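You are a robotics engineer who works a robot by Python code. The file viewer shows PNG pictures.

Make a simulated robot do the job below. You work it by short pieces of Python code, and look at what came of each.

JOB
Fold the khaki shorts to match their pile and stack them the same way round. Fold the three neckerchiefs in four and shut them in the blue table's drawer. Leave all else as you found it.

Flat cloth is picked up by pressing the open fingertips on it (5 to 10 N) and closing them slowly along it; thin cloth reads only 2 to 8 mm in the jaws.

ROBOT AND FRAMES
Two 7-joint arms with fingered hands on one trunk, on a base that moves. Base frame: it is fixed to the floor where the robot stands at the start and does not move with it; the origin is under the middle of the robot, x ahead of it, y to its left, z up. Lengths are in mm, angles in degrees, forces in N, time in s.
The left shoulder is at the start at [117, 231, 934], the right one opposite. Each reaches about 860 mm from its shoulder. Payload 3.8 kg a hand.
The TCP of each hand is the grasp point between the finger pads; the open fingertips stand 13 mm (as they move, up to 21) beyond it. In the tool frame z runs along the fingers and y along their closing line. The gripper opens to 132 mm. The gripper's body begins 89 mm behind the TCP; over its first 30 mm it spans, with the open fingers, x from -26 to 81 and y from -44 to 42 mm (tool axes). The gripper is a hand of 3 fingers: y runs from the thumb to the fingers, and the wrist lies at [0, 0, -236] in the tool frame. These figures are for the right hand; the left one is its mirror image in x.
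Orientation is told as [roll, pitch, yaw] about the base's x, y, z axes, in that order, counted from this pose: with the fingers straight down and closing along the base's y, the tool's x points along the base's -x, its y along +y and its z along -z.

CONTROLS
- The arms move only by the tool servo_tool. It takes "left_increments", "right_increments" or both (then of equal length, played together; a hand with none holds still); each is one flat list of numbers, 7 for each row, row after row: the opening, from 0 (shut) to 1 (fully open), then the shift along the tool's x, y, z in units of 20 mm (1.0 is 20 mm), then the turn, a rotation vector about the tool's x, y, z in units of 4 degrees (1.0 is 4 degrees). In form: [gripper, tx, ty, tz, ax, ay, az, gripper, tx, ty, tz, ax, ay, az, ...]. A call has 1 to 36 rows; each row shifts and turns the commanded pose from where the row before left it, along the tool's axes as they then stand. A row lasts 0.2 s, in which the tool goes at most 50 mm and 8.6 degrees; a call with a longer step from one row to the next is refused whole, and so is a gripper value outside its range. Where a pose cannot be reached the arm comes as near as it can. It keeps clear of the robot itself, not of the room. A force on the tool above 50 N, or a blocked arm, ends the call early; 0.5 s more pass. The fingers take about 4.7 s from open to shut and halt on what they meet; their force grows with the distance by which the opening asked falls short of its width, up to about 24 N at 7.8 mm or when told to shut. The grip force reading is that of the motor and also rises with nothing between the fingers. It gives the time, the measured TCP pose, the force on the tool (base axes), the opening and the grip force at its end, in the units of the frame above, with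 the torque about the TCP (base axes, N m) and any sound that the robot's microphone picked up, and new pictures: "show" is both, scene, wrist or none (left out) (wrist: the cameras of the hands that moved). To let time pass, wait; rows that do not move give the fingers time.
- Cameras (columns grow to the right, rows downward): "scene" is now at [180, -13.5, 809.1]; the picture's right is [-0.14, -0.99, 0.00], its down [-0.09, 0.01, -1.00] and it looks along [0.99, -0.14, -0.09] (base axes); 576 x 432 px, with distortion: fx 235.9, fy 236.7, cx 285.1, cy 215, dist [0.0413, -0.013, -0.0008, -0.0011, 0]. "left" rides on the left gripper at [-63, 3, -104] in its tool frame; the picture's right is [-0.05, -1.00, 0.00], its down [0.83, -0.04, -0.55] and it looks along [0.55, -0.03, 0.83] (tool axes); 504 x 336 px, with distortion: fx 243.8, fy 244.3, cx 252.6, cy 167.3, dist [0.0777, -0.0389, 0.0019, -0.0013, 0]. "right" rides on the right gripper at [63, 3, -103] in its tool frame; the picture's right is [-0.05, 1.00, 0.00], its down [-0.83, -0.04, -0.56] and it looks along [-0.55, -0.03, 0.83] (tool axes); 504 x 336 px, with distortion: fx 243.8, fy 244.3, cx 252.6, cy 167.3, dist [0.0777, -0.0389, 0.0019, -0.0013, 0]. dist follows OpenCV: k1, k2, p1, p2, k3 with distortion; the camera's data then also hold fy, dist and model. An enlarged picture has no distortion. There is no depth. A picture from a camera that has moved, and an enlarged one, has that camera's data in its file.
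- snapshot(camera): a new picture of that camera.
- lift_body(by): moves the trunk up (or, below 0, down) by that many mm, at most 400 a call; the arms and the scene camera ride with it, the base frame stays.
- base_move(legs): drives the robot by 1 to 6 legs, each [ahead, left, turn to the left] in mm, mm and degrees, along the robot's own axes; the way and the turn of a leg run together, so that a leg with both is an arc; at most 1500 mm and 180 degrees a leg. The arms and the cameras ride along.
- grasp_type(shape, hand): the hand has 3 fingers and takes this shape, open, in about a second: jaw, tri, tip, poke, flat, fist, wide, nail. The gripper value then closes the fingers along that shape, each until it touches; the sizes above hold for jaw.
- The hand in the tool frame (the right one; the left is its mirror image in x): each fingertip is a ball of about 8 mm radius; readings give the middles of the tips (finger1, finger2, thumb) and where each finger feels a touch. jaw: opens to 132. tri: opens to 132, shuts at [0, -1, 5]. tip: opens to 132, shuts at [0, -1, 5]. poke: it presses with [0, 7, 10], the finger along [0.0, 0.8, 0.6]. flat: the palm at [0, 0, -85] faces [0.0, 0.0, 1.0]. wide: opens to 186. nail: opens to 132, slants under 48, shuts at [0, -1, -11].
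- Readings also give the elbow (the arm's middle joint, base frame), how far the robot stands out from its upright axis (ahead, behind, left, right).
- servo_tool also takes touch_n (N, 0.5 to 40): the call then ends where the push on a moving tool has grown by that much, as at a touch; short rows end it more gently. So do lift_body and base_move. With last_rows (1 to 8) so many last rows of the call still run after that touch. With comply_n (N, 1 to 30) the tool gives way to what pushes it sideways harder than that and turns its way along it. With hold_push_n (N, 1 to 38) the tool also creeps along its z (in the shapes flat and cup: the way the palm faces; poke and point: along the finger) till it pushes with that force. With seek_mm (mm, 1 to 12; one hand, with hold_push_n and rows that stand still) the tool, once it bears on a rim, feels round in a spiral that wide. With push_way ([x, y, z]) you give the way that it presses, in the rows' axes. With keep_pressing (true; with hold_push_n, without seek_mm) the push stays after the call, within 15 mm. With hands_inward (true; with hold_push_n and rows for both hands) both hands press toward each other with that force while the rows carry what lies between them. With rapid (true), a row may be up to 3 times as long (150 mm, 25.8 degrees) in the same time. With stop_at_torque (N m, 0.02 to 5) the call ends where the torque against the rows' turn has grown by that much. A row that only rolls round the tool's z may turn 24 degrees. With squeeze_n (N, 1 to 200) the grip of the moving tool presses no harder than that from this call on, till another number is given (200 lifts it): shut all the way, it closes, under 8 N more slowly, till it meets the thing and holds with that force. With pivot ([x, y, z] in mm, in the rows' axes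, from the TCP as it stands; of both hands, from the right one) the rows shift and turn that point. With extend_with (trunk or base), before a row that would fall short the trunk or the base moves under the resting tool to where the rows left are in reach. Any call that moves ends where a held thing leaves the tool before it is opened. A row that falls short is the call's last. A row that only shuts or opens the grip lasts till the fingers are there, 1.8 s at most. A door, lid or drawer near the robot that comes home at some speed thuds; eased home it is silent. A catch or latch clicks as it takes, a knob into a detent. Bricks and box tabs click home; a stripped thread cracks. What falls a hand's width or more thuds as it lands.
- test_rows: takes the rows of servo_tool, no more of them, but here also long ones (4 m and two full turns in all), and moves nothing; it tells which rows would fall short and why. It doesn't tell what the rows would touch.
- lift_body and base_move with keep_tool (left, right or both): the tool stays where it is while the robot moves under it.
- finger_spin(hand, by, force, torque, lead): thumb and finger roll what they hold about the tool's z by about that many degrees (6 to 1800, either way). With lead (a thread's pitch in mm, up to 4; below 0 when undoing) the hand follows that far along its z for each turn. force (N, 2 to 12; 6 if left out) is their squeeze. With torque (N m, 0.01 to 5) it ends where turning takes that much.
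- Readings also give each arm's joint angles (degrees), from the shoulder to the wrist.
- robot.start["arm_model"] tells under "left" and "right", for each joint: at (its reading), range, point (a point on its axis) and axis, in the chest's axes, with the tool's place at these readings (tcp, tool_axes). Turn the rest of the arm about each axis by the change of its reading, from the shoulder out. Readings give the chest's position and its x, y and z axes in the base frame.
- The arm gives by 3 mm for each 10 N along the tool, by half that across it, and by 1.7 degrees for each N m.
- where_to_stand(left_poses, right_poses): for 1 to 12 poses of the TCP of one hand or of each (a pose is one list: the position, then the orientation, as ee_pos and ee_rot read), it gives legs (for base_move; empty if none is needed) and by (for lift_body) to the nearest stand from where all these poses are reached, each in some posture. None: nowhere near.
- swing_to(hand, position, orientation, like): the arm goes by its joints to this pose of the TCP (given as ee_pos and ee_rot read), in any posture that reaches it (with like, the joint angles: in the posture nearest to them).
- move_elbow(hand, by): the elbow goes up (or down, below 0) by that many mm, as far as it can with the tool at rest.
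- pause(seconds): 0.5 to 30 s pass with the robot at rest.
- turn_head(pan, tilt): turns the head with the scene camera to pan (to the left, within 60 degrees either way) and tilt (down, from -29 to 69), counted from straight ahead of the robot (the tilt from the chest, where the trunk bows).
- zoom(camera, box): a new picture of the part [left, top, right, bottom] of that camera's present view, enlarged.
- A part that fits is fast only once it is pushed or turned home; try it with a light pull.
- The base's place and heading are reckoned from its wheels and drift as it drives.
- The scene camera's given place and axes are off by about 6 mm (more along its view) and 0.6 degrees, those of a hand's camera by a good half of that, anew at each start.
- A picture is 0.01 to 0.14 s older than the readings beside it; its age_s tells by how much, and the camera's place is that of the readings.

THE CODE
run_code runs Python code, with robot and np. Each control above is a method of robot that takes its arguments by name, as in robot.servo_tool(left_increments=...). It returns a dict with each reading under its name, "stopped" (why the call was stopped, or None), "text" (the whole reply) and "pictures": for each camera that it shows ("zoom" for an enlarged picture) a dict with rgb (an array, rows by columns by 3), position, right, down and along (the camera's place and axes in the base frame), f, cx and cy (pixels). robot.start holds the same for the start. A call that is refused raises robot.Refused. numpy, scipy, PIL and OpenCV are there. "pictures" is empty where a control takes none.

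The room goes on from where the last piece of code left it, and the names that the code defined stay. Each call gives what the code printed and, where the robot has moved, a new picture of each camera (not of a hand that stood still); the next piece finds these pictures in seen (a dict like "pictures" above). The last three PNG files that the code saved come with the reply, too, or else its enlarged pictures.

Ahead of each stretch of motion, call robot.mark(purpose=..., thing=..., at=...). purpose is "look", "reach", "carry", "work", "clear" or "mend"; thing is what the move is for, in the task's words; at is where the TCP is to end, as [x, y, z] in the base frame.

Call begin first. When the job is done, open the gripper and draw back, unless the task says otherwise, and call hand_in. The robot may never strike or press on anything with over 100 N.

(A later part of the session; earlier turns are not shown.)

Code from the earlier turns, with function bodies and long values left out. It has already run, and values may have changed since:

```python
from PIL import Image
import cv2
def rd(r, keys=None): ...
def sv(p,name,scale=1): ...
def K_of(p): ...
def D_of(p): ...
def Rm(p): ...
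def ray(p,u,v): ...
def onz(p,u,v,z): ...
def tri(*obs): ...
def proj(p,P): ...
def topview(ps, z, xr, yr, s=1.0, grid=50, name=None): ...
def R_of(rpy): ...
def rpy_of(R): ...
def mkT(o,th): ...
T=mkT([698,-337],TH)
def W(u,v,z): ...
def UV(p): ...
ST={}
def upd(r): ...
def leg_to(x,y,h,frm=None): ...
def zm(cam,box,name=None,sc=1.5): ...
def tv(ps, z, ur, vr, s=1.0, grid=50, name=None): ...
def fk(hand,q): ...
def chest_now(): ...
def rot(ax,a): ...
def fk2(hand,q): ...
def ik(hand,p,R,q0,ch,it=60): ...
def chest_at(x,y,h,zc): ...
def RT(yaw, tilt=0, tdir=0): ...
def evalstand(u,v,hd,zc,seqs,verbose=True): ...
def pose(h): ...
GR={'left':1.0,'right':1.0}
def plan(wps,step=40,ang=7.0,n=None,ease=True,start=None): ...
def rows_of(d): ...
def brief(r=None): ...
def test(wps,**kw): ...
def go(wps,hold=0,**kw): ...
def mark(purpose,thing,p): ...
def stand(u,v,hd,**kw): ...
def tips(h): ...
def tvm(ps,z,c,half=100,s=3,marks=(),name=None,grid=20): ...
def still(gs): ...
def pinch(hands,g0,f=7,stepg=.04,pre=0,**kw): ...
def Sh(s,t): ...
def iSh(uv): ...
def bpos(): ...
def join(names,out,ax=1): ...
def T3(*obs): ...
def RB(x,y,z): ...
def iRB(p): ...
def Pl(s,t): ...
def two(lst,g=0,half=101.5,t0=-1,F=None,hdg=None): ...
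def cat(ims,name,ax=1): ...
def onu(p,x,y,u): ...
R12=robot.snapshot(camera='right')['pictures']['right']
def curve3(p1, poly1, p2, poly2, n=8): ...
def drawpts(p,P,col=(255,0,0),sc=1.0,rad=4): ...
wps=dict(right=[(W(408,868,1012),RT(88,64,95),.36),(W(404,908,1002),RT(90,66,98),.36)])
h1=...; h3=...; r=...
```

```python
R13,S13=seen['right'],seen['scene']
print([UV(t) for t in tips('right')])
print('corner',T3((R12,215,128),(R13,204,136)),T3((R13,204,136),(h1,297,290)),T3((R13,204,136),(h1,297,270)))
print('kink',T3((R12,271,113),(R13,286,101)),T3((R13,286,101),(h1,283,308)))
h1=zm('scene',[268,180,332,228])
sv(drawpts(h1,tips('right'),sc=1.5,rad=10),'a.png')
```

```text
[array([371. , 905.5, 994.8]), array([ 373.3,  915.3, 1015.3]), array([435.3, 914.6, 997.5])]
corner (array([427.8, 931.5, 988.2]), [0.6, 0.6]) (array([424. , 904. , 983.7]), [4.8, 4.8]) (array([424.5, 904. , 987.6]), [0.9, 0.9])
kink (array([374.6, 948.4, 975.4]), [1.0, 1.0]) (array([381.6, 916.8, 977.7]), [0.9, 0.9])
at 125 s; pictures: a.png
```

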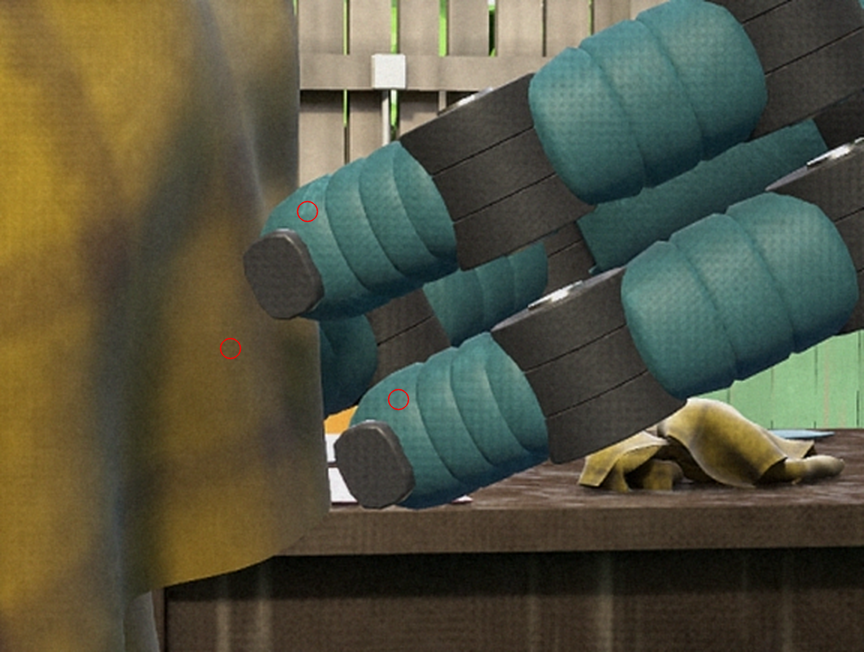

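```python
mark('work','yellow neckerchief',W(404,915,1002))
r=go(dict(right=[(W(405,915,1002),RT(90,66,98),.36)]),n=1)
r=upd(robot.servo_tool(right_increments=still([.2,0,0])));GR['right']=0;brief(r)
h1=zm('scene',[230,150,350,250]);h3=zm('right',[140,70,380,230]);cat([h1,h3],'a.png')
```

```text
t 125.4 stopped None
  l uvz [ 410.1  970.5 1286.7] rpyT [-41.7   0.2  69.6] F [-0.1, 0.4, -0.7] open 0.0 ff 24.4 q [136, 63, -59, 93, -96, 102, 59]
  r uvz [ 405.   914.7 1002.1] rpyT [ 16.5 -64.5  79.8] F [-1.7, 0.6, 1.5] open 46.6 ff 0.1 q [101, 18, -34, 29, 116, -96, -167]
   right joints allow a turn about the tool's z of [340.0, 0.0]
t 127.2 stopped None
  l uvz [ 410.1  970.6 1286.7] rpyT [-41.7   0.2  69.6] F [-0.1, 0.4, -0.7] open 0.0 ff 24.1 q [136, 63, -59, 93, -96, 102, 59]
  r uvz [ 404.9  915.  1002.2] rpyT [ 16.5 -64.6  79.8] F [-1.9, 1.1, 1.5] open 10.6 ff 24.0 q [101, 18, -34, 29, 116, -97, -167]
   left_mean force [-0.08, 0.34, -0.69]
   right_mean force [-1.92, 0.84, 1.53]
   right joints allow a turn about the tool's z of [340.0, 0.0]
at 128 s; pictures: scene, right, a.png
```

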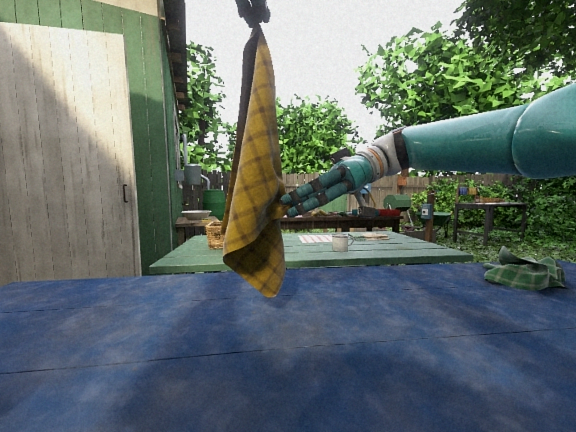

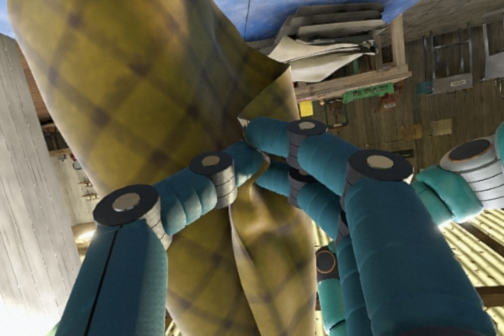

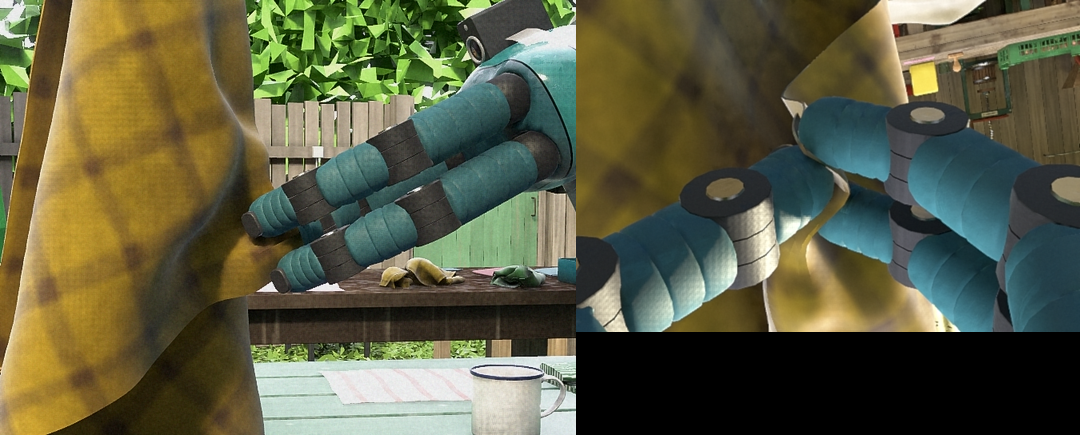

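```python
hd=bpos()[2];print(hd,iRB(pose('left')[0]),iRB(pose('right')[0]))
wps=dict(left=[(RB(552,160,1280),RT(90+hd,40,hd),0),(RB(540,200,1245),RT(90+hd,34,hd),0),(RB(510,240,1170),RT(90+hd,24,hd),0)],
         right=[(RB(562,35,1050),RT(84,48,85),0),(RB(545,-15,1130),RT(76,28,45),0),(RB(510,-42,1170),RT(90+hd,24,hd),0)])
r=test(wps,step=22)
if 'every row' in r['text']:
    mark('work','yellow neckerchief',wps['right'][-1][0]); r=go(wps,step=22)
```

```text
-20.400000000000002 [ 556.6  149.2 1286.7] [ 571.1   95.3 1002.2]
14 rows: every row is in reach
left fingertips at the last pose, as now bent (base frame): [[1362.0, 609.0, 1165.0], [1349.0, 588.0, 1168.0], [1355.0, 599.0, 1170.0]]
right fingertips at the last pose, as now bent (base frame): [[1186.0, 359.0, 1166.0], [1198.0, 379.0, 1164.0], [1198.0, 364.0, 1172.0]]
t 131.7 stopped None
  l uvz [ 397.2 1072.4 1170.4] rpyT [-24.   -0.2  69.9] F [-0.2, 0.0, -0.2] open 0.0 ff 24.1 q [122, 79, -58, 105, -83, 102, 56]
  r uvz [ 299.8  806.5 1170.8] rpyT [-23.8   0.   69.3] F [0.9, -0.1, -0.6] open 3.4 ff 24.6 q [131, 48, -62, 94, 92, -105, -104]
   left joints allow a turn about the tool's z of [220.0, -110.0]
   right joints allow a turn about the tool's z of [280.0, -60.0]
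at 132 s; pictures: scene, right, left
```

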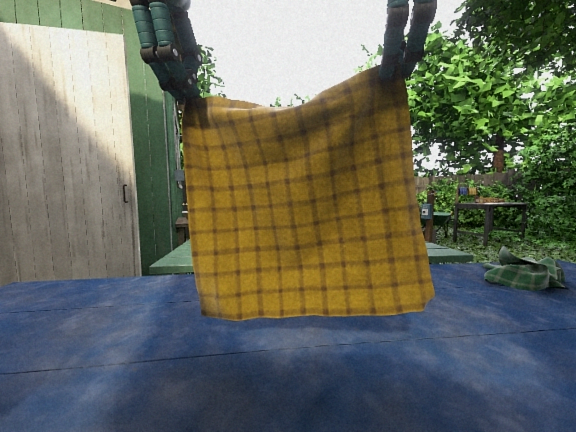

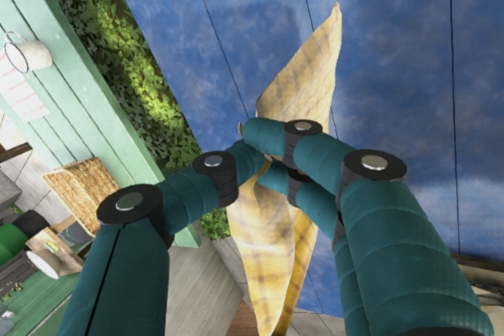

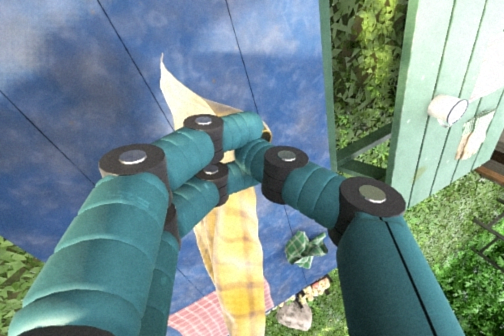

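```python
S14,R14,L14=seen['scene'],seen['right'],seen['left']
def T3b(*obs):
    x,e=tri(*obs);return iRB(x),e
print('BL',T3b((S14,202,315),(L14,162,54)),'BR',T3b((S14,435,294),(R14,337,4)),T3b((S14,425,311),(R14,337,4)))
def onx(p,x,y,xr):
    o,d=ray(p,x,y);ob=iRB(o);db=iRB(o+1000*d)-ob;return (ob+db*(xr-ob[0])/db[0]).round(1)
for q in [(185,98),(222,96),(272,108),(300,104),(330,88),(380,65),(405,78),(202,315),(425,311),(435,294),(320,316)]: print(q,onx(S14,*q,512))
_=zm('scene',[150,30,460,335],'a.png',1.8)
```

```text
BL (array([513.4, 224. , 831. ]), [6.7, 6.7]) BR (array([515. , -98.2, 896. ]), [2.6, 2.6]) (array([520.1, -94.1, 870. ]), [1.3, 1.3])
(185, 98) [ 512.   230.6 1151.6]
(222, 96) [ 512.   174.6 1150.3]
(272, 108) [ 512.   104.3 1130.1]
(300, 104) [ 512.    67.2 1132.3]
(330, 88) [ 512.    29.7 1148.2]
(380, 65) [ 512.   -27.6 1168.1]
(405, 78) [ 512.   -55.4 1150.8]
(202, 315) [512.  215.4 835.4]
(425, 311) [512.  -89.8 874.1]
(435, 294) [512.  -99.8 896.6]
(320, 316) [512.   38.1 852.6]
at 133 s; pictures: a.png
```

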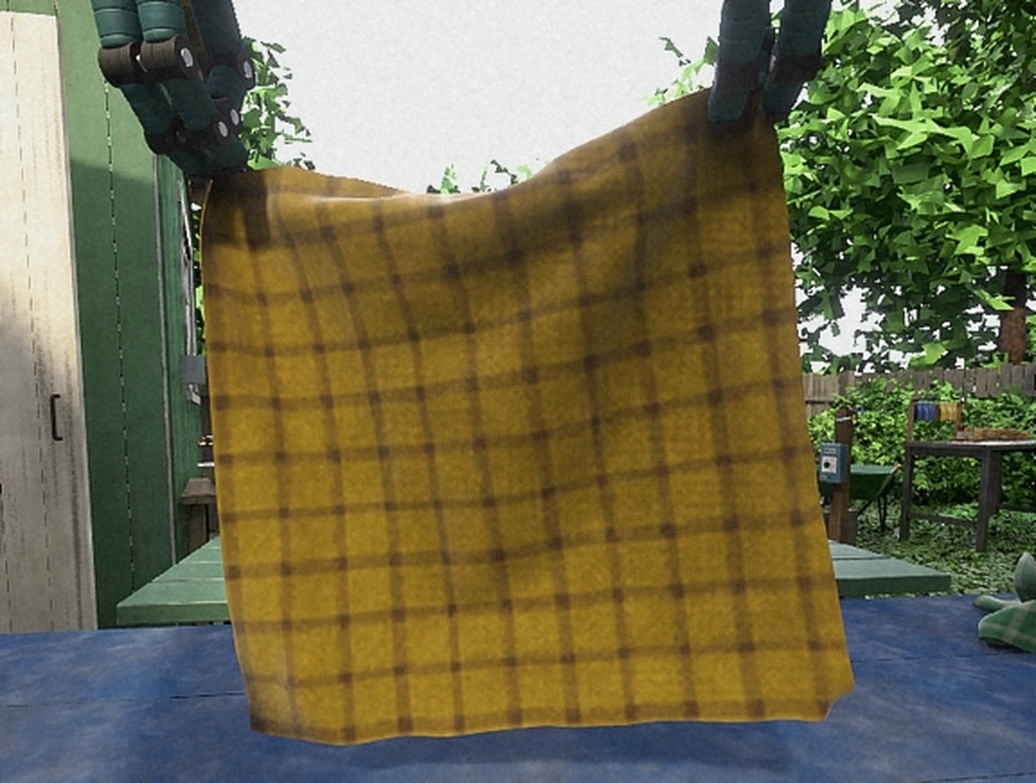

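```python
def twoB(lst,yl,yr,g=0,dzl=0,dxl=0):
    hd=bpos()[2]
    return dict(left=[(RB(x+dxl,yl,z+dzl),RT(90+hd,tl,hd),g) for x,z,tl in lst],right=[(RB(x,yr,z),RT(90+hd,tl,hd),g) for x,z,tl in lst])
lay=[(440,1158,24),(445,1120,24),(505,1050,20),(585,985,16)]
wps=twoB(lay,250,-53,dzl=10)
r=test(twoB(lay+[(560,960,18),(490,900,22),(450,830,25)],250,-53),step=20)
if 'every row' in r['text']:
    mark('work','yellow neckerchief',wps['right'][-1][0]); r=go(wps,step=20)
    r=upd(robot.turn_head(pan=12,tilt=25))
```

```text
27 rows: every row is in reach
left fingertips at the last pose, as now bent (base frame): [[1320.0, 650.0, 824.0], [1308.0, 630.0, 827.0], [1313.0, 640.0, 830.0]]
right fingertips at the last pose, as now bent (base frame): [[1131.0, 384.0, 826.0], [1143.0, 405.0, 824.0], [1142.0, 391.0, 831.0]]
t 137.1 stopped None
  l uvz [ 473.  1054.7  995.3] rpyT [-16.4   0.3  69.5] F [-0.5, -0.2, -0.5] open 0.0 ff 24.1 q [105, 73, -66, 97, -92, 86, 49]
  r uvz [366.4 771.5 984.2] rpyT [-16.1   0.2  69.6] F [0.5, 0.3, -0.2] open 3.4 ff 23.8 q [116, 46, -75, 88, 86, -87, -112]
   left joints allow a turn about the tool's z of [220.0, -120.0]
   right joints allow a turn about the tool's z of [280.0, -60.0]
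at 138 s; pictures: scene, right, left
```

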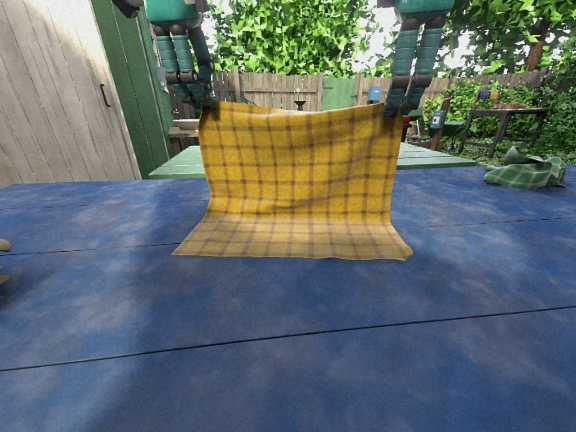

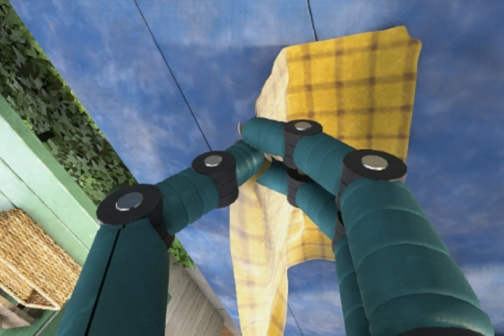

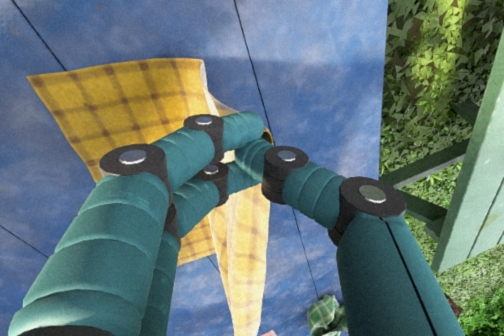

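```python
S15,R15,L15=seen['scene'],seen['right'],seen['left']
ZT=804
print('left corner',iRB(onz(L15,27,76,ZT)),iRB(onz(S15,172,254,ZT)),T3b((L15,27,76),(S15,172,254)))
print('right corner',iRB(onz(R15,404,26,ZT)),iRB(onz(R15,421,41,ZT)),iRB(onz(S15,413,253,ZT)),iRB(onz(S15,406,261,ZT)))
def tvB(ps,z,xr,yr,s=1.0,grid=50,name=None):
    global T
    T0=T;bx,by,h=ST['robot x, y, heading'];T=mkT([bx,by],h)
    try: return tv(ps,z,xr,yr,s,grid,name)
    finally: T=T0
for n,p in zip('abc',(L15,S15,R15)): tvB([p],ZT,(380,680),(-130,300),s=1.2,name='_%s.png'%n)
join(['_a.png','_b.png','_c.png'],'t.png')
cat([zm('scene',[170,70,260,140]),zm('scene',[350,70,440,140]),zm('scene',[370,220,430,270])],'a.png')
```

```text
left corner [426.3 242.1 804. ] [423.4 219.7 804. ] (array([428.3, 234.4, 796.9]), [7.8, 7.8])
right corner [495.9 -89.6 804. ] [479.3 -77.5 804. ] [491.1 -90.4 804. ] [470.3 -77.1 804. ]
at 138 s; pictures: t.png, a.png
```

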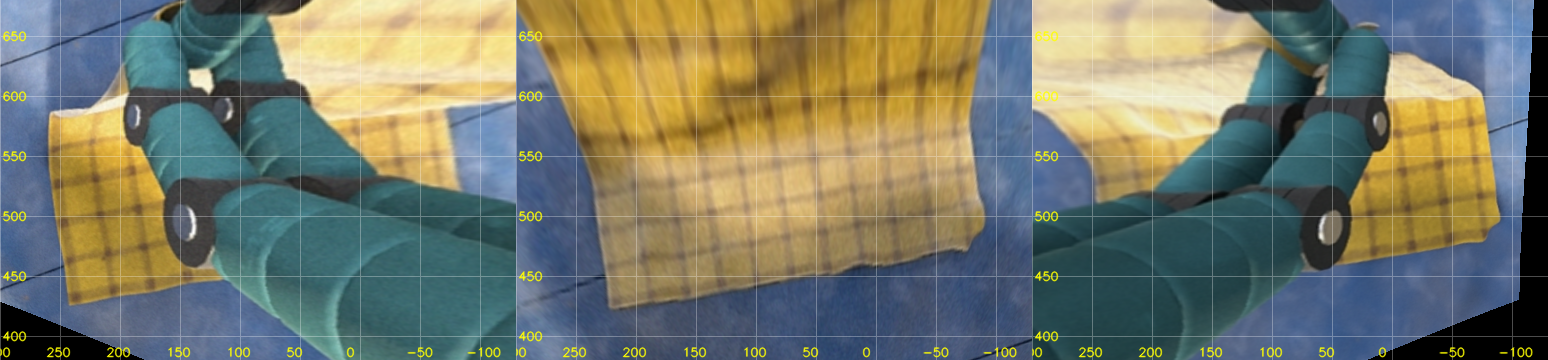

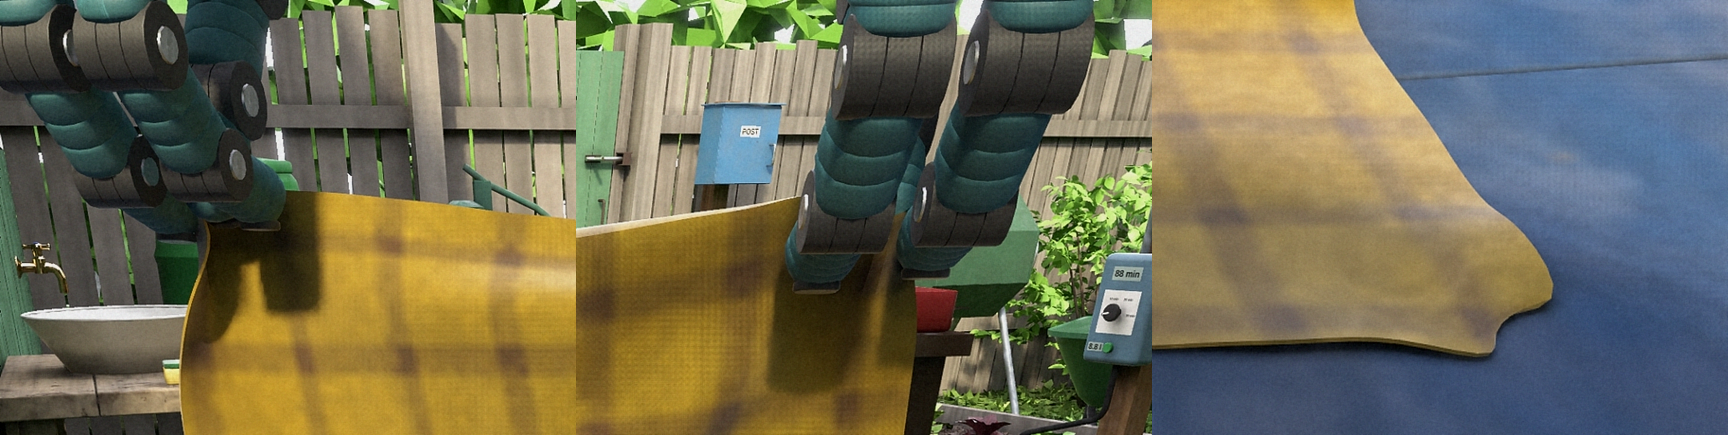

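```python
hd=bpos()[2]
def LR(lst,g=0):
    # lst: (left xyz, right xyz, line turn, tilt) in robot frame
    hd=bpos()[2]
    return dict(left=[(RB(*l),RT(90+hd+a,tl,hd+a),g) for l,r_,a,tl in lst],right=[(RB(*r_),RT(90+hd+a,tl,hd+a),g) for l,r_,a,tl in lst])
wps=LR([((580,252,965),(618,-50,958),7,16),((520,246,925),(572,-56,918),10,20),((460,238,872),(517,-64,868),10,25),((431,233,830),(490,-69,828),10,28)])
r=test(wps,step=18)
if 'every row' in r['text']:
    mark('work','yellow neckerchief',wps['right'][-1][0]); r=go(wps,step=18)
```

```text
15 rows: every row is in reach
left fingertips at the last pose, as now bent (base frame): [[1291.0, 650.0, 825.0], [1282.0, 627.0, 828.0], [1286.0, 639.0, 831.0]]
right fingertips at the last pose, as now bent (base frame): [[1156.0, 347.0, 824.0], [1164.0, 370.0, 822.0], [1165.0, 356.0, 830.0]]
t 142.0 stopped None
  l uvz [ 320.6 1093.3  831.3] rpyT [-27.5  -0.3  79.5] F [-0.4, 0.2, -0.5] open 0.0 ff 23.9 q [84, 78, -78, 141, -133, 81, 100]
  r uvz [270.8 790.5 828.8] rpyT [-27.4  -0.1  79.8] F [1.4, 0.7, -0.4] open 3.0 ff 23.9 q [99, 53, -85, 122, 52, -75, -91]
   left joints allow a turn about the tool's z of [300.0, -110.0]
   right joints allow a turn about the tool's z of [350.0, -130.0]
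at 142 s; pictures: scene, right, left
```

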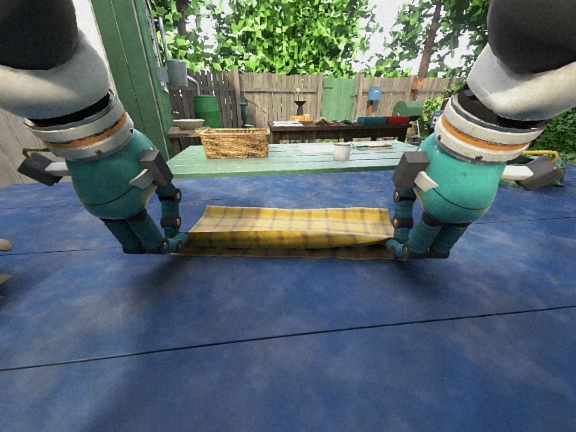

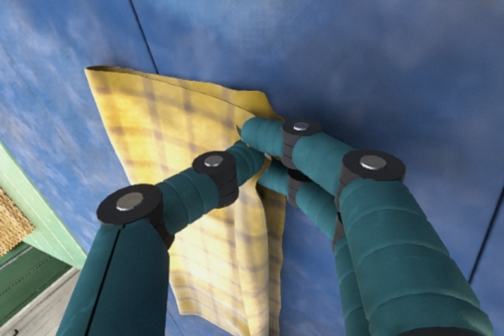

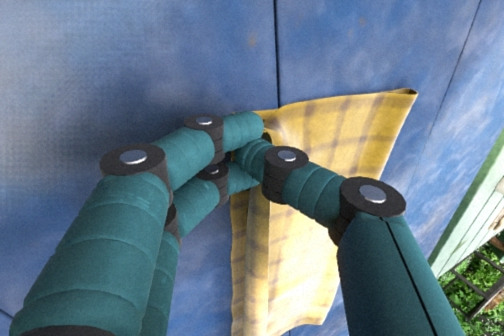

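```python
mark('clear','yellow neckerchief',RB(480,-90,980))
r=upd(robot.servo_tool(left_increments=still([.18]),right_increments=still([.18])));GR.update(left=.18,right=.18)
wps=LR([((415,234,858),(474,-74,856),10,27),((420,245,915),(470,-88,915),8,18),((470,240,1000),(480,-130,1000),0,8)],g=.3)
r=go(wps,step=25)
```

```text
t 146.0 stopped None
  l uvz [ 360.2 1086.2  999.7] rpyT [-8.3  0.  69.6] F [-0.7, 0.0, -0.5] open 39.7 ff 0.1 q [91, 76, -44, 116, -86, 102, 62]
  r uvz [ 241.   735.2 1000.2] rpyT [-7.6 -0.2 69.8] F [0.0, 0.2, -0.2] open 39.5 ff 0.1 q [115, 64, -72, 111, 98, -91, -107]
   left joints allow a turn about the tool's z of [230.0, -110.0]
   right joints allow a turn about the tool's z of [280.0, -60.0]
at 146 s; pictures: scene, right, left
```

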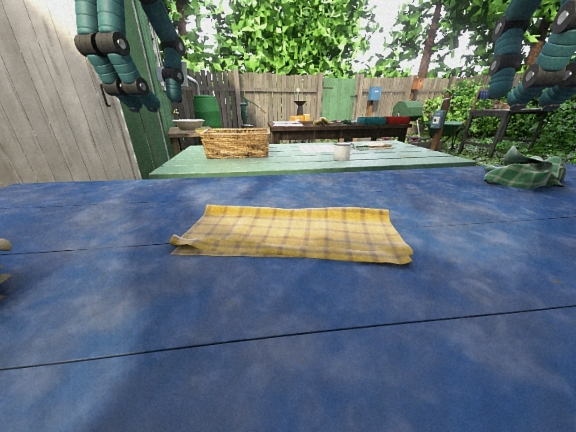

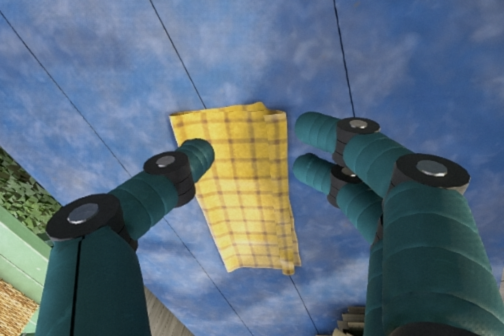

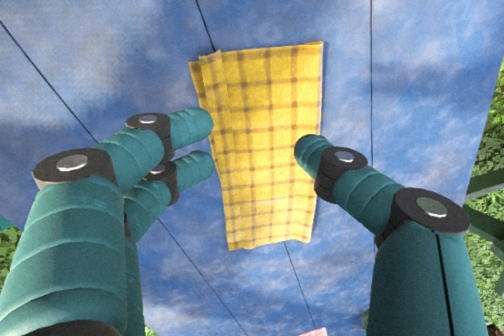

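```python
S16,R16,L16=seen['scene'],seen['right'],seen['left']
zl=zm('left',[160,25,350,265]);zr=zm('right',[150,85,330,290]);_=zm('scene',[160,185,425,280],'a.png',2.0)
tv([L16,zl],806,(220,540),(720,1140),s=1.8,name='_a.png');tv([R16,zr],806,(220,540),(720,1140),s=1.8,name='_b.png');join(['_a.png','_b.png'],'t.png')
cat([zm('scene',[160,220,220,265]),zm('left',[175,30,255,100]),zm('right',[240,90,310,150])],'b.png')
```

```text
at 146 s; pictures: a.png, t.png, b.png
```

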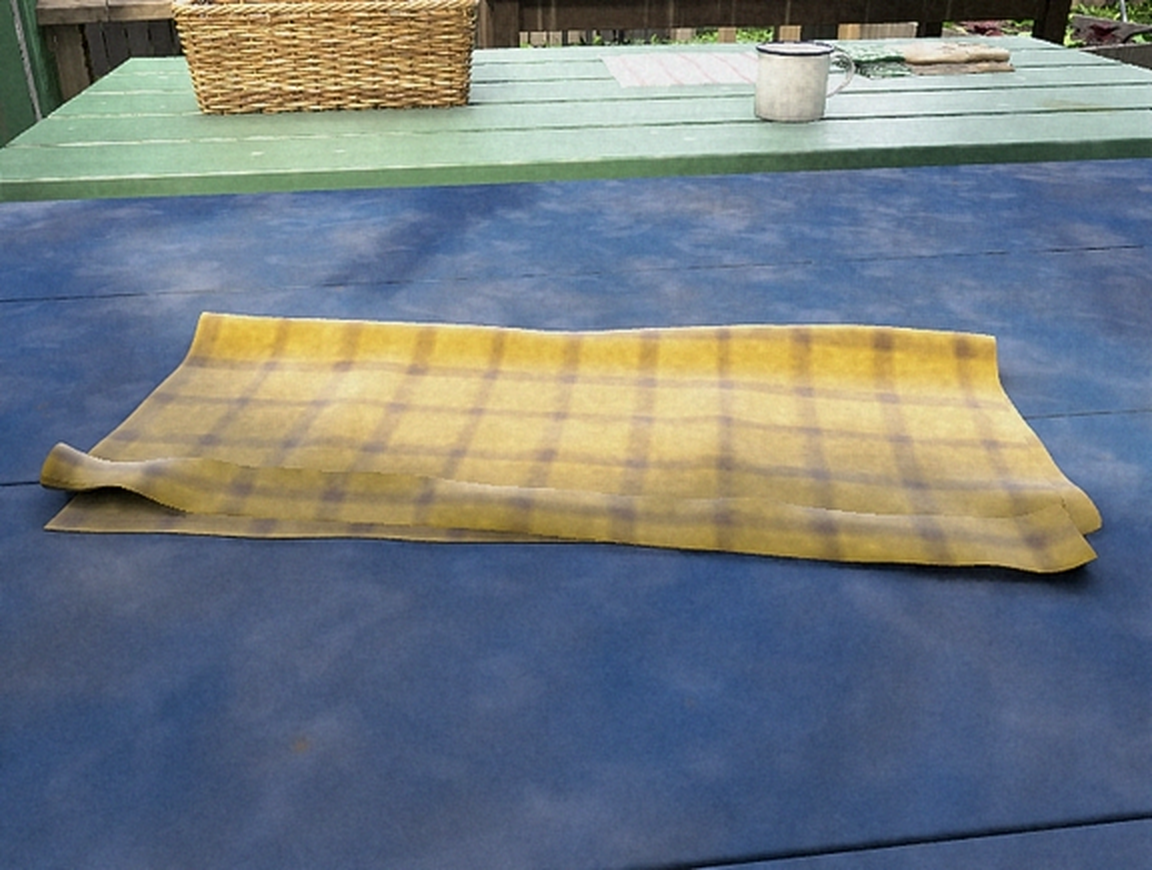

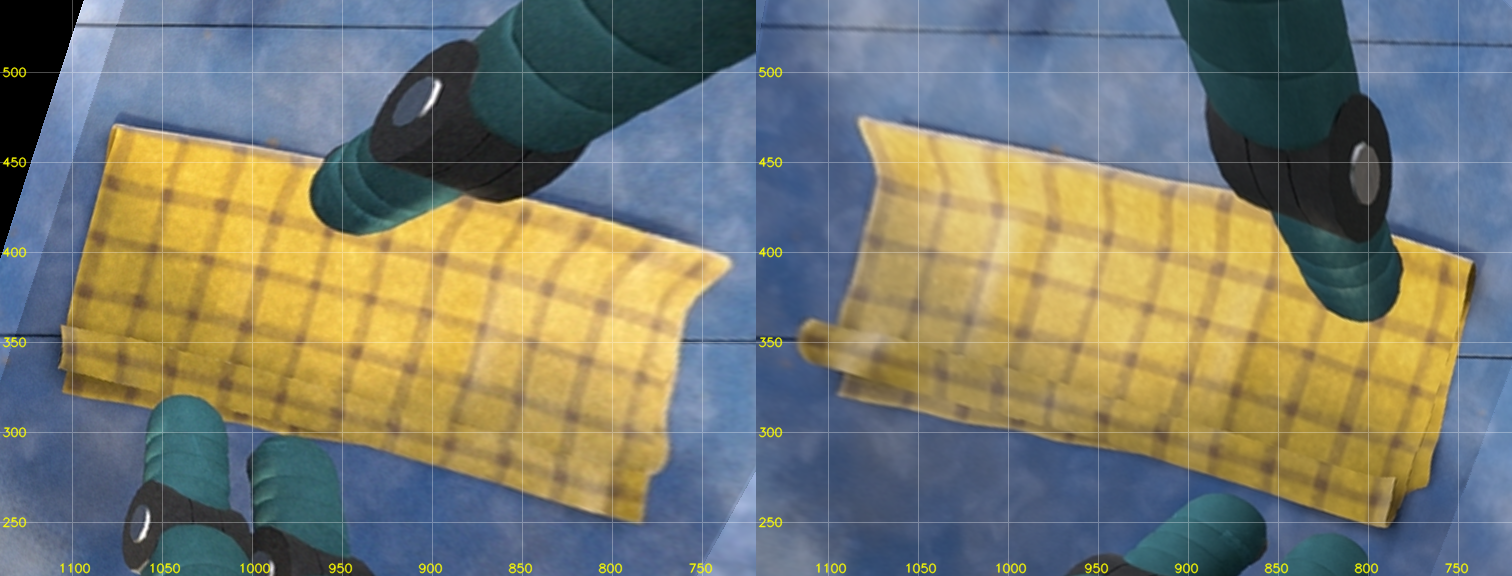

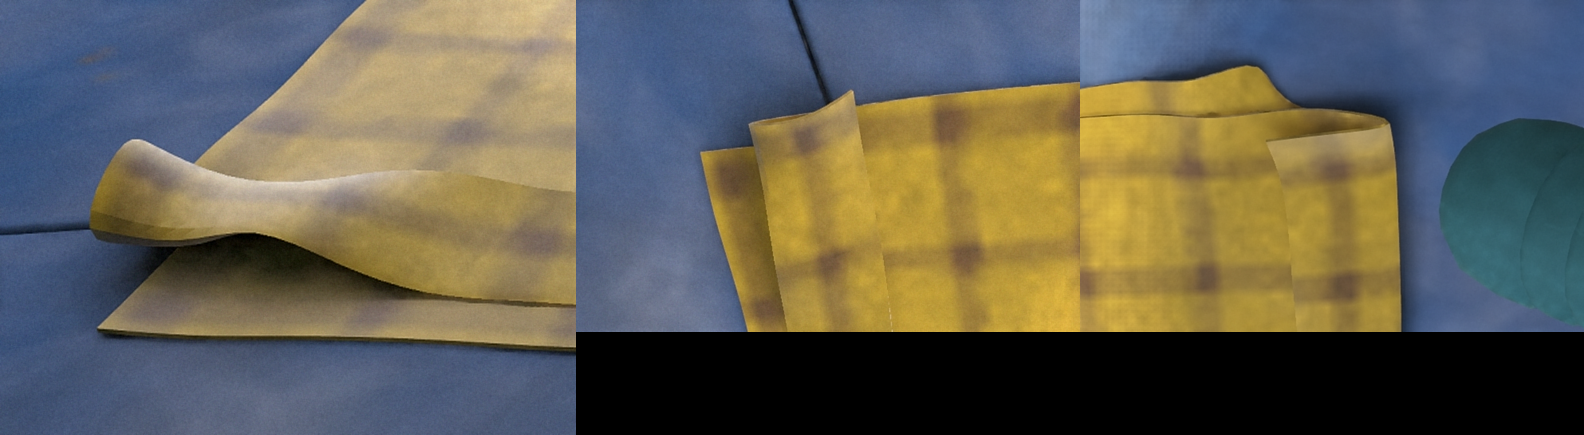

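```python
def fixS(p,dp=0.62):
    q=dict(p);Rr=rot(np.array(p['right'])/np.linalg.norm(p['right']),np.radians(dp))
    q['down']=Rr@np.array(p['down']);q['along']=Rr@np.array(p['along']);return q
print(S16['along'],fixS(S16)['along'])
s1=fixS(zm('scene',[160,220,220,265]));l1=zm('left',[175,30,255,100]);r1=zm('right',[240,90,310,150]);r2=zm('right',[265,240,315,285]);s2=fixS(zm('scene',[370,228,425,272]))
cat([s1,l1,r2],'a.png');cat([s2,r1],'b.png')
print('bottom L corner',T3((s1,98,329),(l1,701-576,152)))
print('strip L corner',T3((s1,135,140),(l1,852-576,91)))
print('strip L crease',T3((s1,91,230),(l1,750-576,124)))
```

```text
[ 0.832  -0.3581 -0.4237] [ 0.83616269 -0.35989132 -0.41387377]
bottom L corner (array([ 323.5, 1097.3,  796.1]), [7.0, 7.0])
strip L corner (array([ 362.1, 1099.9,  805.8]), [6.6, 6.6])
strip L crease (array([ 337.7, 1100.4,  804.3]), [6.9, 6.9])
at 146 s; pictures: a.png, b.png
```

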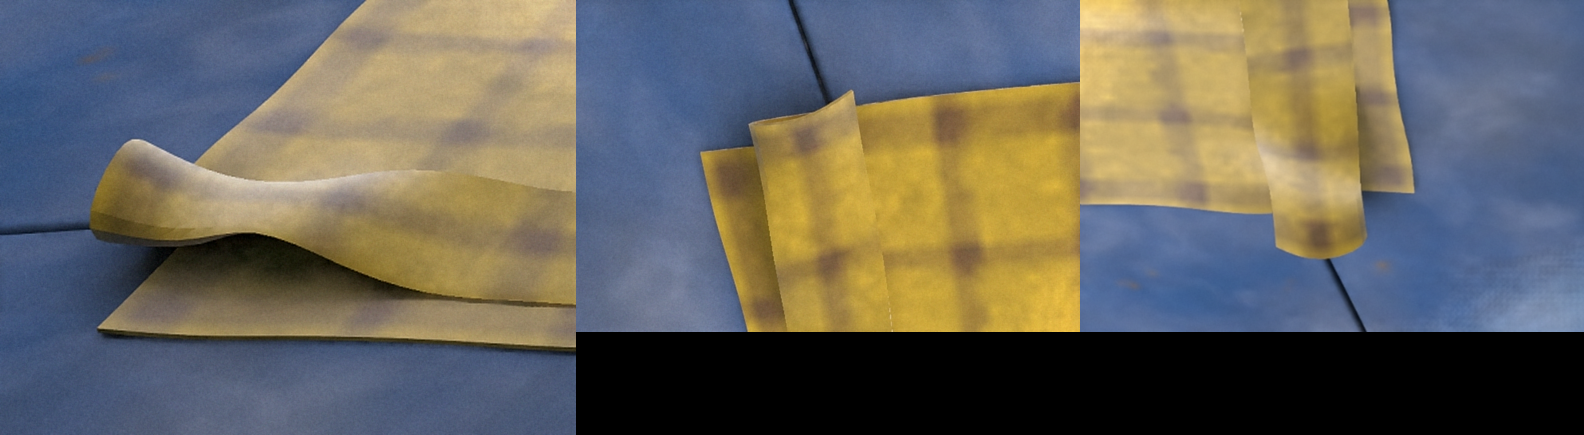

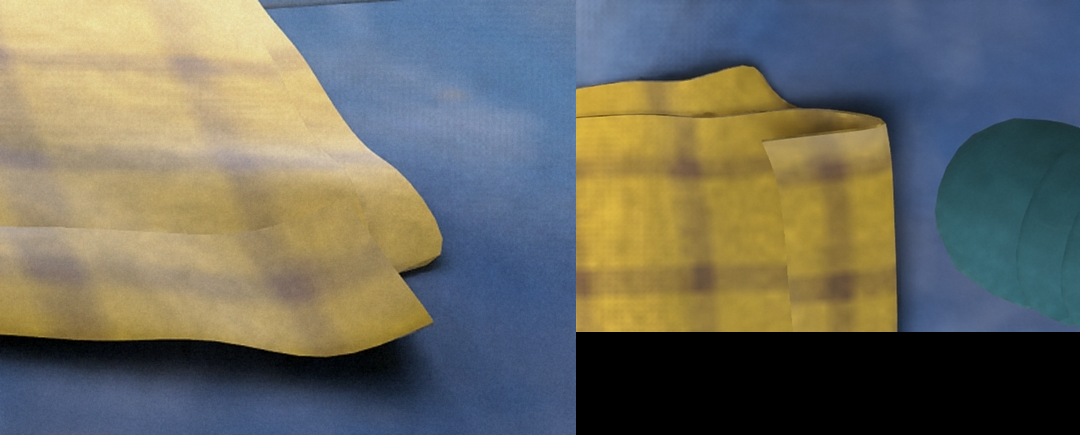

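```python
gl=np.array([450,1052.]);gr=np.array([388,770.]);yw=77.5
wps=dict(left=[(W(425,1062,900),RT(75,2,-15),.22),(W(*gl,850),RT(yw),.22),(W(*gl,824),RT(yw),.22)],right=[(W(345,760,900),RT(75,2,-15),.22),(W(*gr,850),RT(yw),.22),(W(*gr,824),RT(yw),.22)])
r=test(wps,step=28)
if 'every row' in r['text']:
    mark('mend','yellow neckerchief',W(*gl,817)); r=go(wps,step=28)
    r=upd(robot.servo_tool(left_increments=still([.22]*5),right_increments=still([.22]*5),hold_push_n=6));brief(r)
```

```text
10 rows: every row is in reach
left fingertips at the last pose, as now bent (base frame): [[1382.0, 589.0, 819.0], [1372.0, 567.0, 819.0], [1428.0, 552.0, 819.0]]
right fingertips at the last pose, as now bent (base frame): [[1240.0, 309.0, 818.0], [1251.0, 331.0, 819.0], [1296.0, 294.0, 820.0]]
t 148.4 stopped None
  l uvz [ 450.5 1051.8  824. ] rpyT [ 0.   0.1 77.5] F [-0.2, -0.3, -0.2] open 30.1 ff 0.1 q [83, 58, -56, 85, -101, 91, 52]
  r uvz [388.4 768.8 823.5] rpyT [-0.1  0.3 77.5] F [-0.2, 0.3, -0.2] open 28.3 ff 0.1 q [105, 31, -81, 60, 91, -82, -137]
   left joints allow a turn about the tool's z of [220.0, -120.0]
   right joints allow a turn about the tool's z of [310.0, -30.0]
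t 149.9 stopped None
  l uvz [ 449.7 1052.1  817. ] rpyT [ 0.   0.1 77.5] F [-0.4, 0.6, 5.9] open 31.0 ff 0.1 q [82, 57, -56, 85, -101, 91, 51]
  r uvz [388.4 768.7 815.3] rpyT [-0.1  0.2 77.5] F [-1.1, -0.6, 7.0] open 29.0 ff 0.0 q [104, 31, -81, 59, 91, -81, -137]
   left_mean force [-0.53, 0.25, 2.73]
   right_mean force [-0.55, -0.31, 2.69]
   left joints allow a turn about the tool's z of [220.0, -120.0]
   right joints allow a turn about the tool's z of [310.0, -30.0]
at 150 s; pictures: scene, right, left
```

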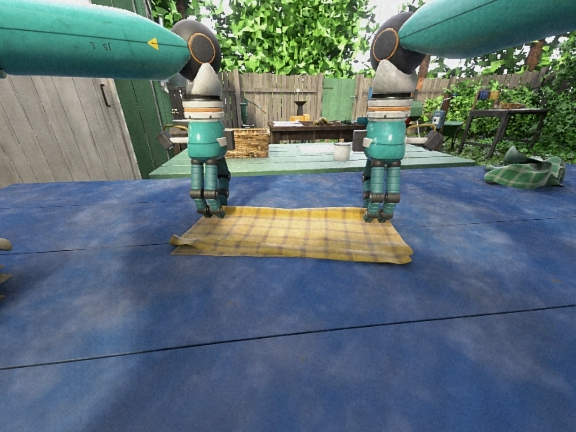

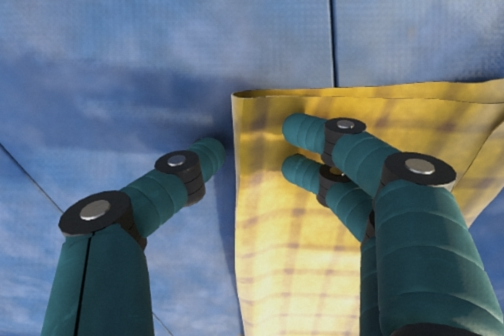

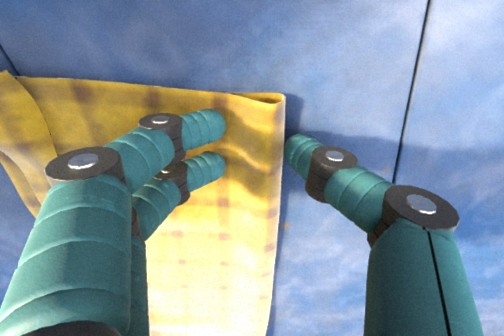

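```python
r=pinch(['left','right'],.22,f=6,stepg=.044)
ya=yw-90
wps=dict(left=[(W(446,1053,850),RT(yw),0),(W(415,1060,930),RT(yw,5,ya),0),(W(385,1067,1020),RT(yw,10,ya),0)],right=[(W(384,770,850),RT(yw),0),(W(353,777,930),RT(yw,5,ya),0),(W(323,784,1020),RT(yw,10,ya),0)])
mark('mend','yellow neckerchief',wps['left'][-1][0]); r=go(wps,step=22)
```

```text
t 153.3 stopped None
  l uvz [ 449.4 1051.5  815.5] rpyT [-0.2  0.2 77.4] F [-1.5, -0.8, 5.9] open 5.6 ff 23.6 q [82, 57, -56, 85, -102, 90, 52]
  r uvz [388.7 769.8 812.4] rpyT [-0.3  0.3 77.5] F [0.5, 1.1, 5.4] open 5.8 ff 23.9 q [104, 30, -81, 59, 90, -81, -137]
   left_mean force [-0.71, -0.49, 5.4]
   right_mean force [-0.09, 0.62, 5.02]
   left joints allow a turn about the tool's z of [220.0, -120.0]
   right joints allow a turn about the tool's z of [310.0, -30.0]
t 156.0 stopped None
  l uvz [ 386.2 1066.8 1017.3] rpyT [-9.7 -0.4 77.7] F [-1.9, -2.5, -0.4] open 4.6 ff 24.0 q [98, 72, -49, 109, -88, 104, 68]
  r uvz [ 323.4  783.2 1017.9] rpyT [-9.7 -0.2 77.5] F [1.5, 2.6, -0.7] open 3.0 ff 23.5 q [119, 49, -72, 92, 95, -92, -118]
   left joints allow a turn about the tool's z of [240.0, -100.0]
   right joints allow a turn about the tool's z of [290.0, -50.0]
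at 156 s; pictures: scene, right, left
```

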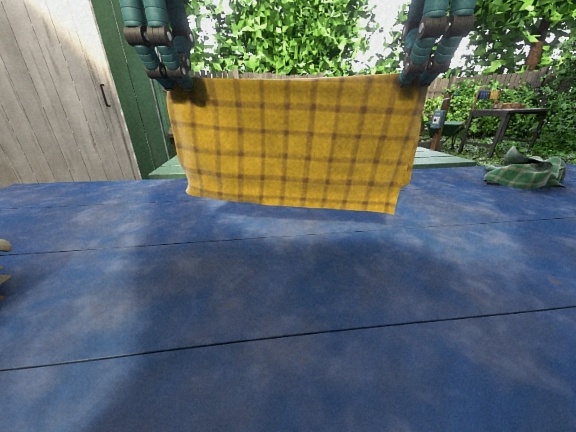

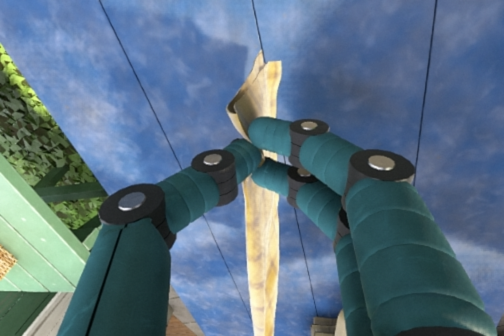

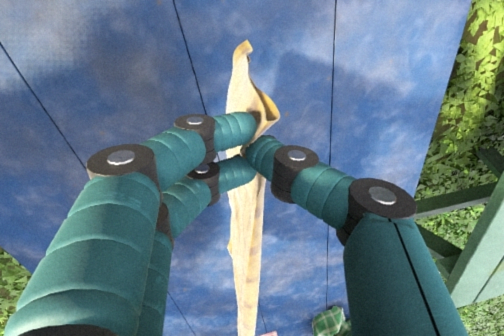

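```python
sv(zm('scene',[155,60,440,230]),'a.png',2.0)
cat([zm('scene',[170,160,240,212]),zm('scene',[355,170,425,222])],'b.png')
cat([zm('left',[200,25,300,125]),zm('right',[215,40,310,135])],'c.png')
```

```text
at 157 s; pictures: a.png, b.png, c.png
```

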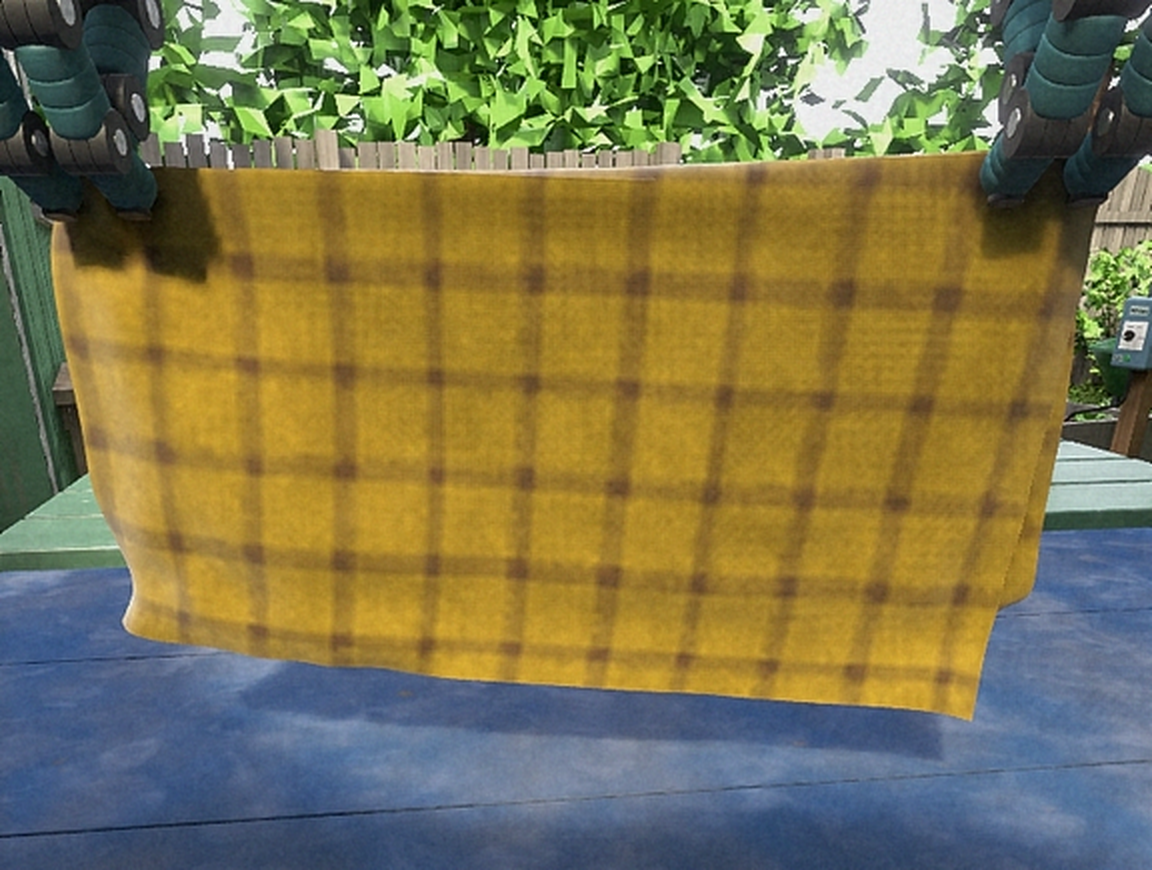

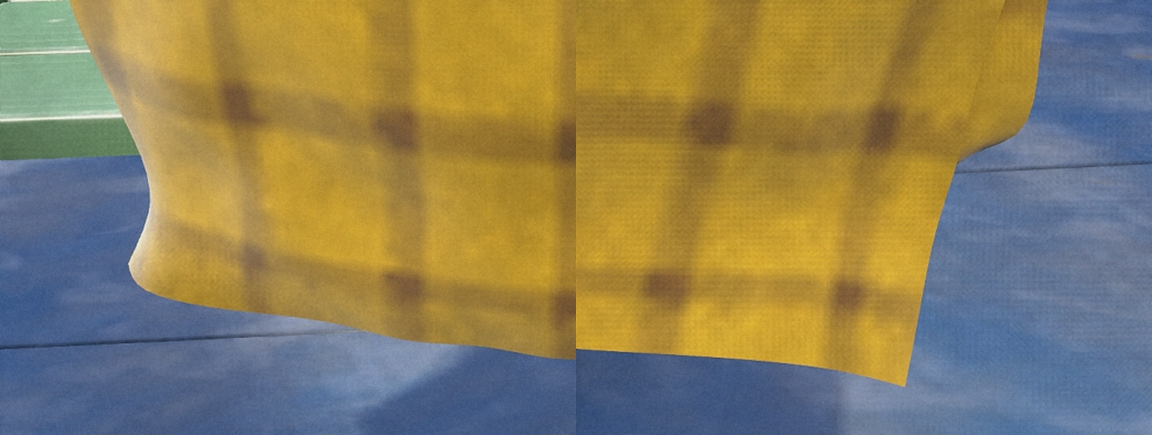

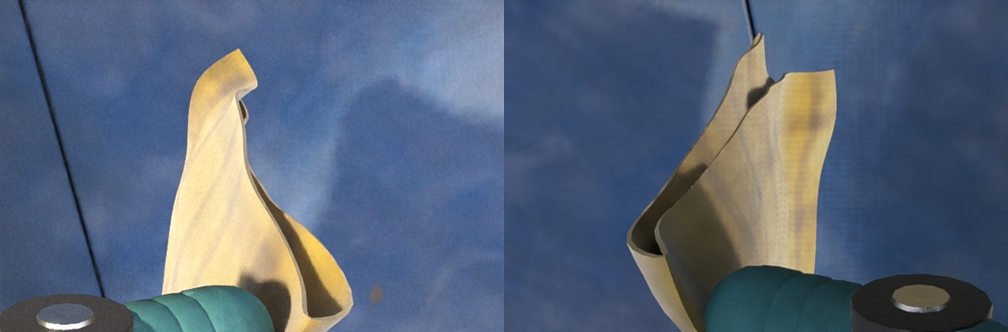

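```python
za=fixS(zm('scene',[155,60,440,230]));pl_,pr_=pose('left')[0],pose('right')[0]
n=np.cross(pl_-pr_,[0,0,1.]);n/=np.linalg.norm(n)
def onpl(p,x,y,p0,n):
    o,d=ray(p,x,y);return o+d*((p0-o)@n)/(d@n)
e=(pl_-pr_)/np.linalg.norm(pl_-pr_)
for nm,q in dict(nearR=(972,719),farR_notch=(1032,598),farR2=(1000,608),topR=(985,153),topM=(560,171),topL=(160,168),nearM=(560,684),nearL=(128,630),sideR=(1093,215),sideL=(52,240)).items():
    P=onpl(za,q[0]/2,q[1]/2,pr_,n);print(nm,round((P-pr_)@e),round(P[2]))
```

```text
nearR -15 837
farR_notch -27 883
farR2 -17 879
topR 14 1015
topM 136 1011
topL 258 1013
nearM 134 846
nearL 295 863
sideR -20 999
sideL 297 993
at 157 s; pictures: 177_zoom.png
```

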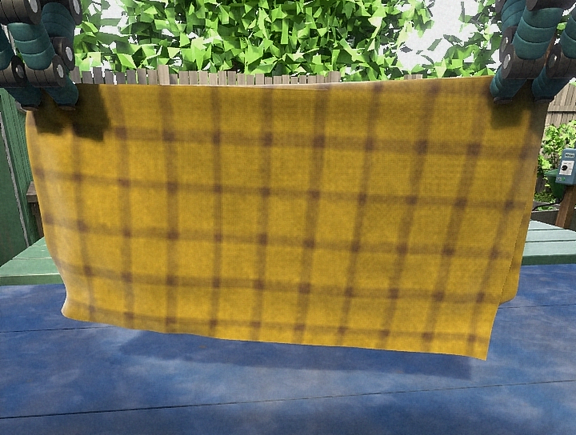

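```python
def TW(cl,cr,yaw,lst,g=0):
    # cl,cr: table uv of left/right TCP; lst: (shift along closing line, z, tilt)
    a=np.radians(yaw-90);d=np.array([np.cos(a),np.sin(a)])
    return dict(left=[(W(*(np.array(cl)+s*d),z),RT(yaw,tl,yaw-90),g) for s,z,tl in lst],right=[(W(*(np.array(cr)+s*d),z),RT(yaw,tl,yaw-90),g) for s,z,tl in lst])
cl=np.array([385.5,1065.]);cr=np.array([323.5,785.])
wps=TW(cl,cr,77.5,[(-65,1005,10),(-58,975,9),(15,895,5),(85,826,0)])
r=test(wps,step=20)
if 'every row' in r['text']:
    mark('mend','yellow neckerchief',wps['left'][-1][0]); r=go(wps,step=20)
```

```text
17 rows: every row is in reach
left fingertips at the last pose, as now bent (base frame): [[1417.0, 568.0, 822.0], [1407.0, 546.0, 822.0], [1422.0, 552.0, 824.0]]
right fingertips at the last pose, as now bent (base frame): [[1276.0, 291.0, 823.0], [1288.0, 312.0, 822.0], [1292.0, 297.0, 824.0]]
t 160.8 stopped None
  l uvz [ 469.  1045.8  826. ] rpyT [ 0.   0.3 77.5] F [-0.4, -0.2, 0.2] open 4.6 ff 23.2 q [86, 56, -59, 79, -99, 90, 48]
  r uvz [407.2 765.4 825. ] rpyT [ 0.1  0.  77.4] F [0.2, 0.6, 0.1] open 3.0 ff 24.0 q [105, 27, -79, 50, 90, -83, -142]
   left joints allow a turn about the tool's z of [220.0, -120.0]
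   right joints allow a turn about the tool's z of [310.0, -30.0]
at 161 s; pictures: scene, right, left
```

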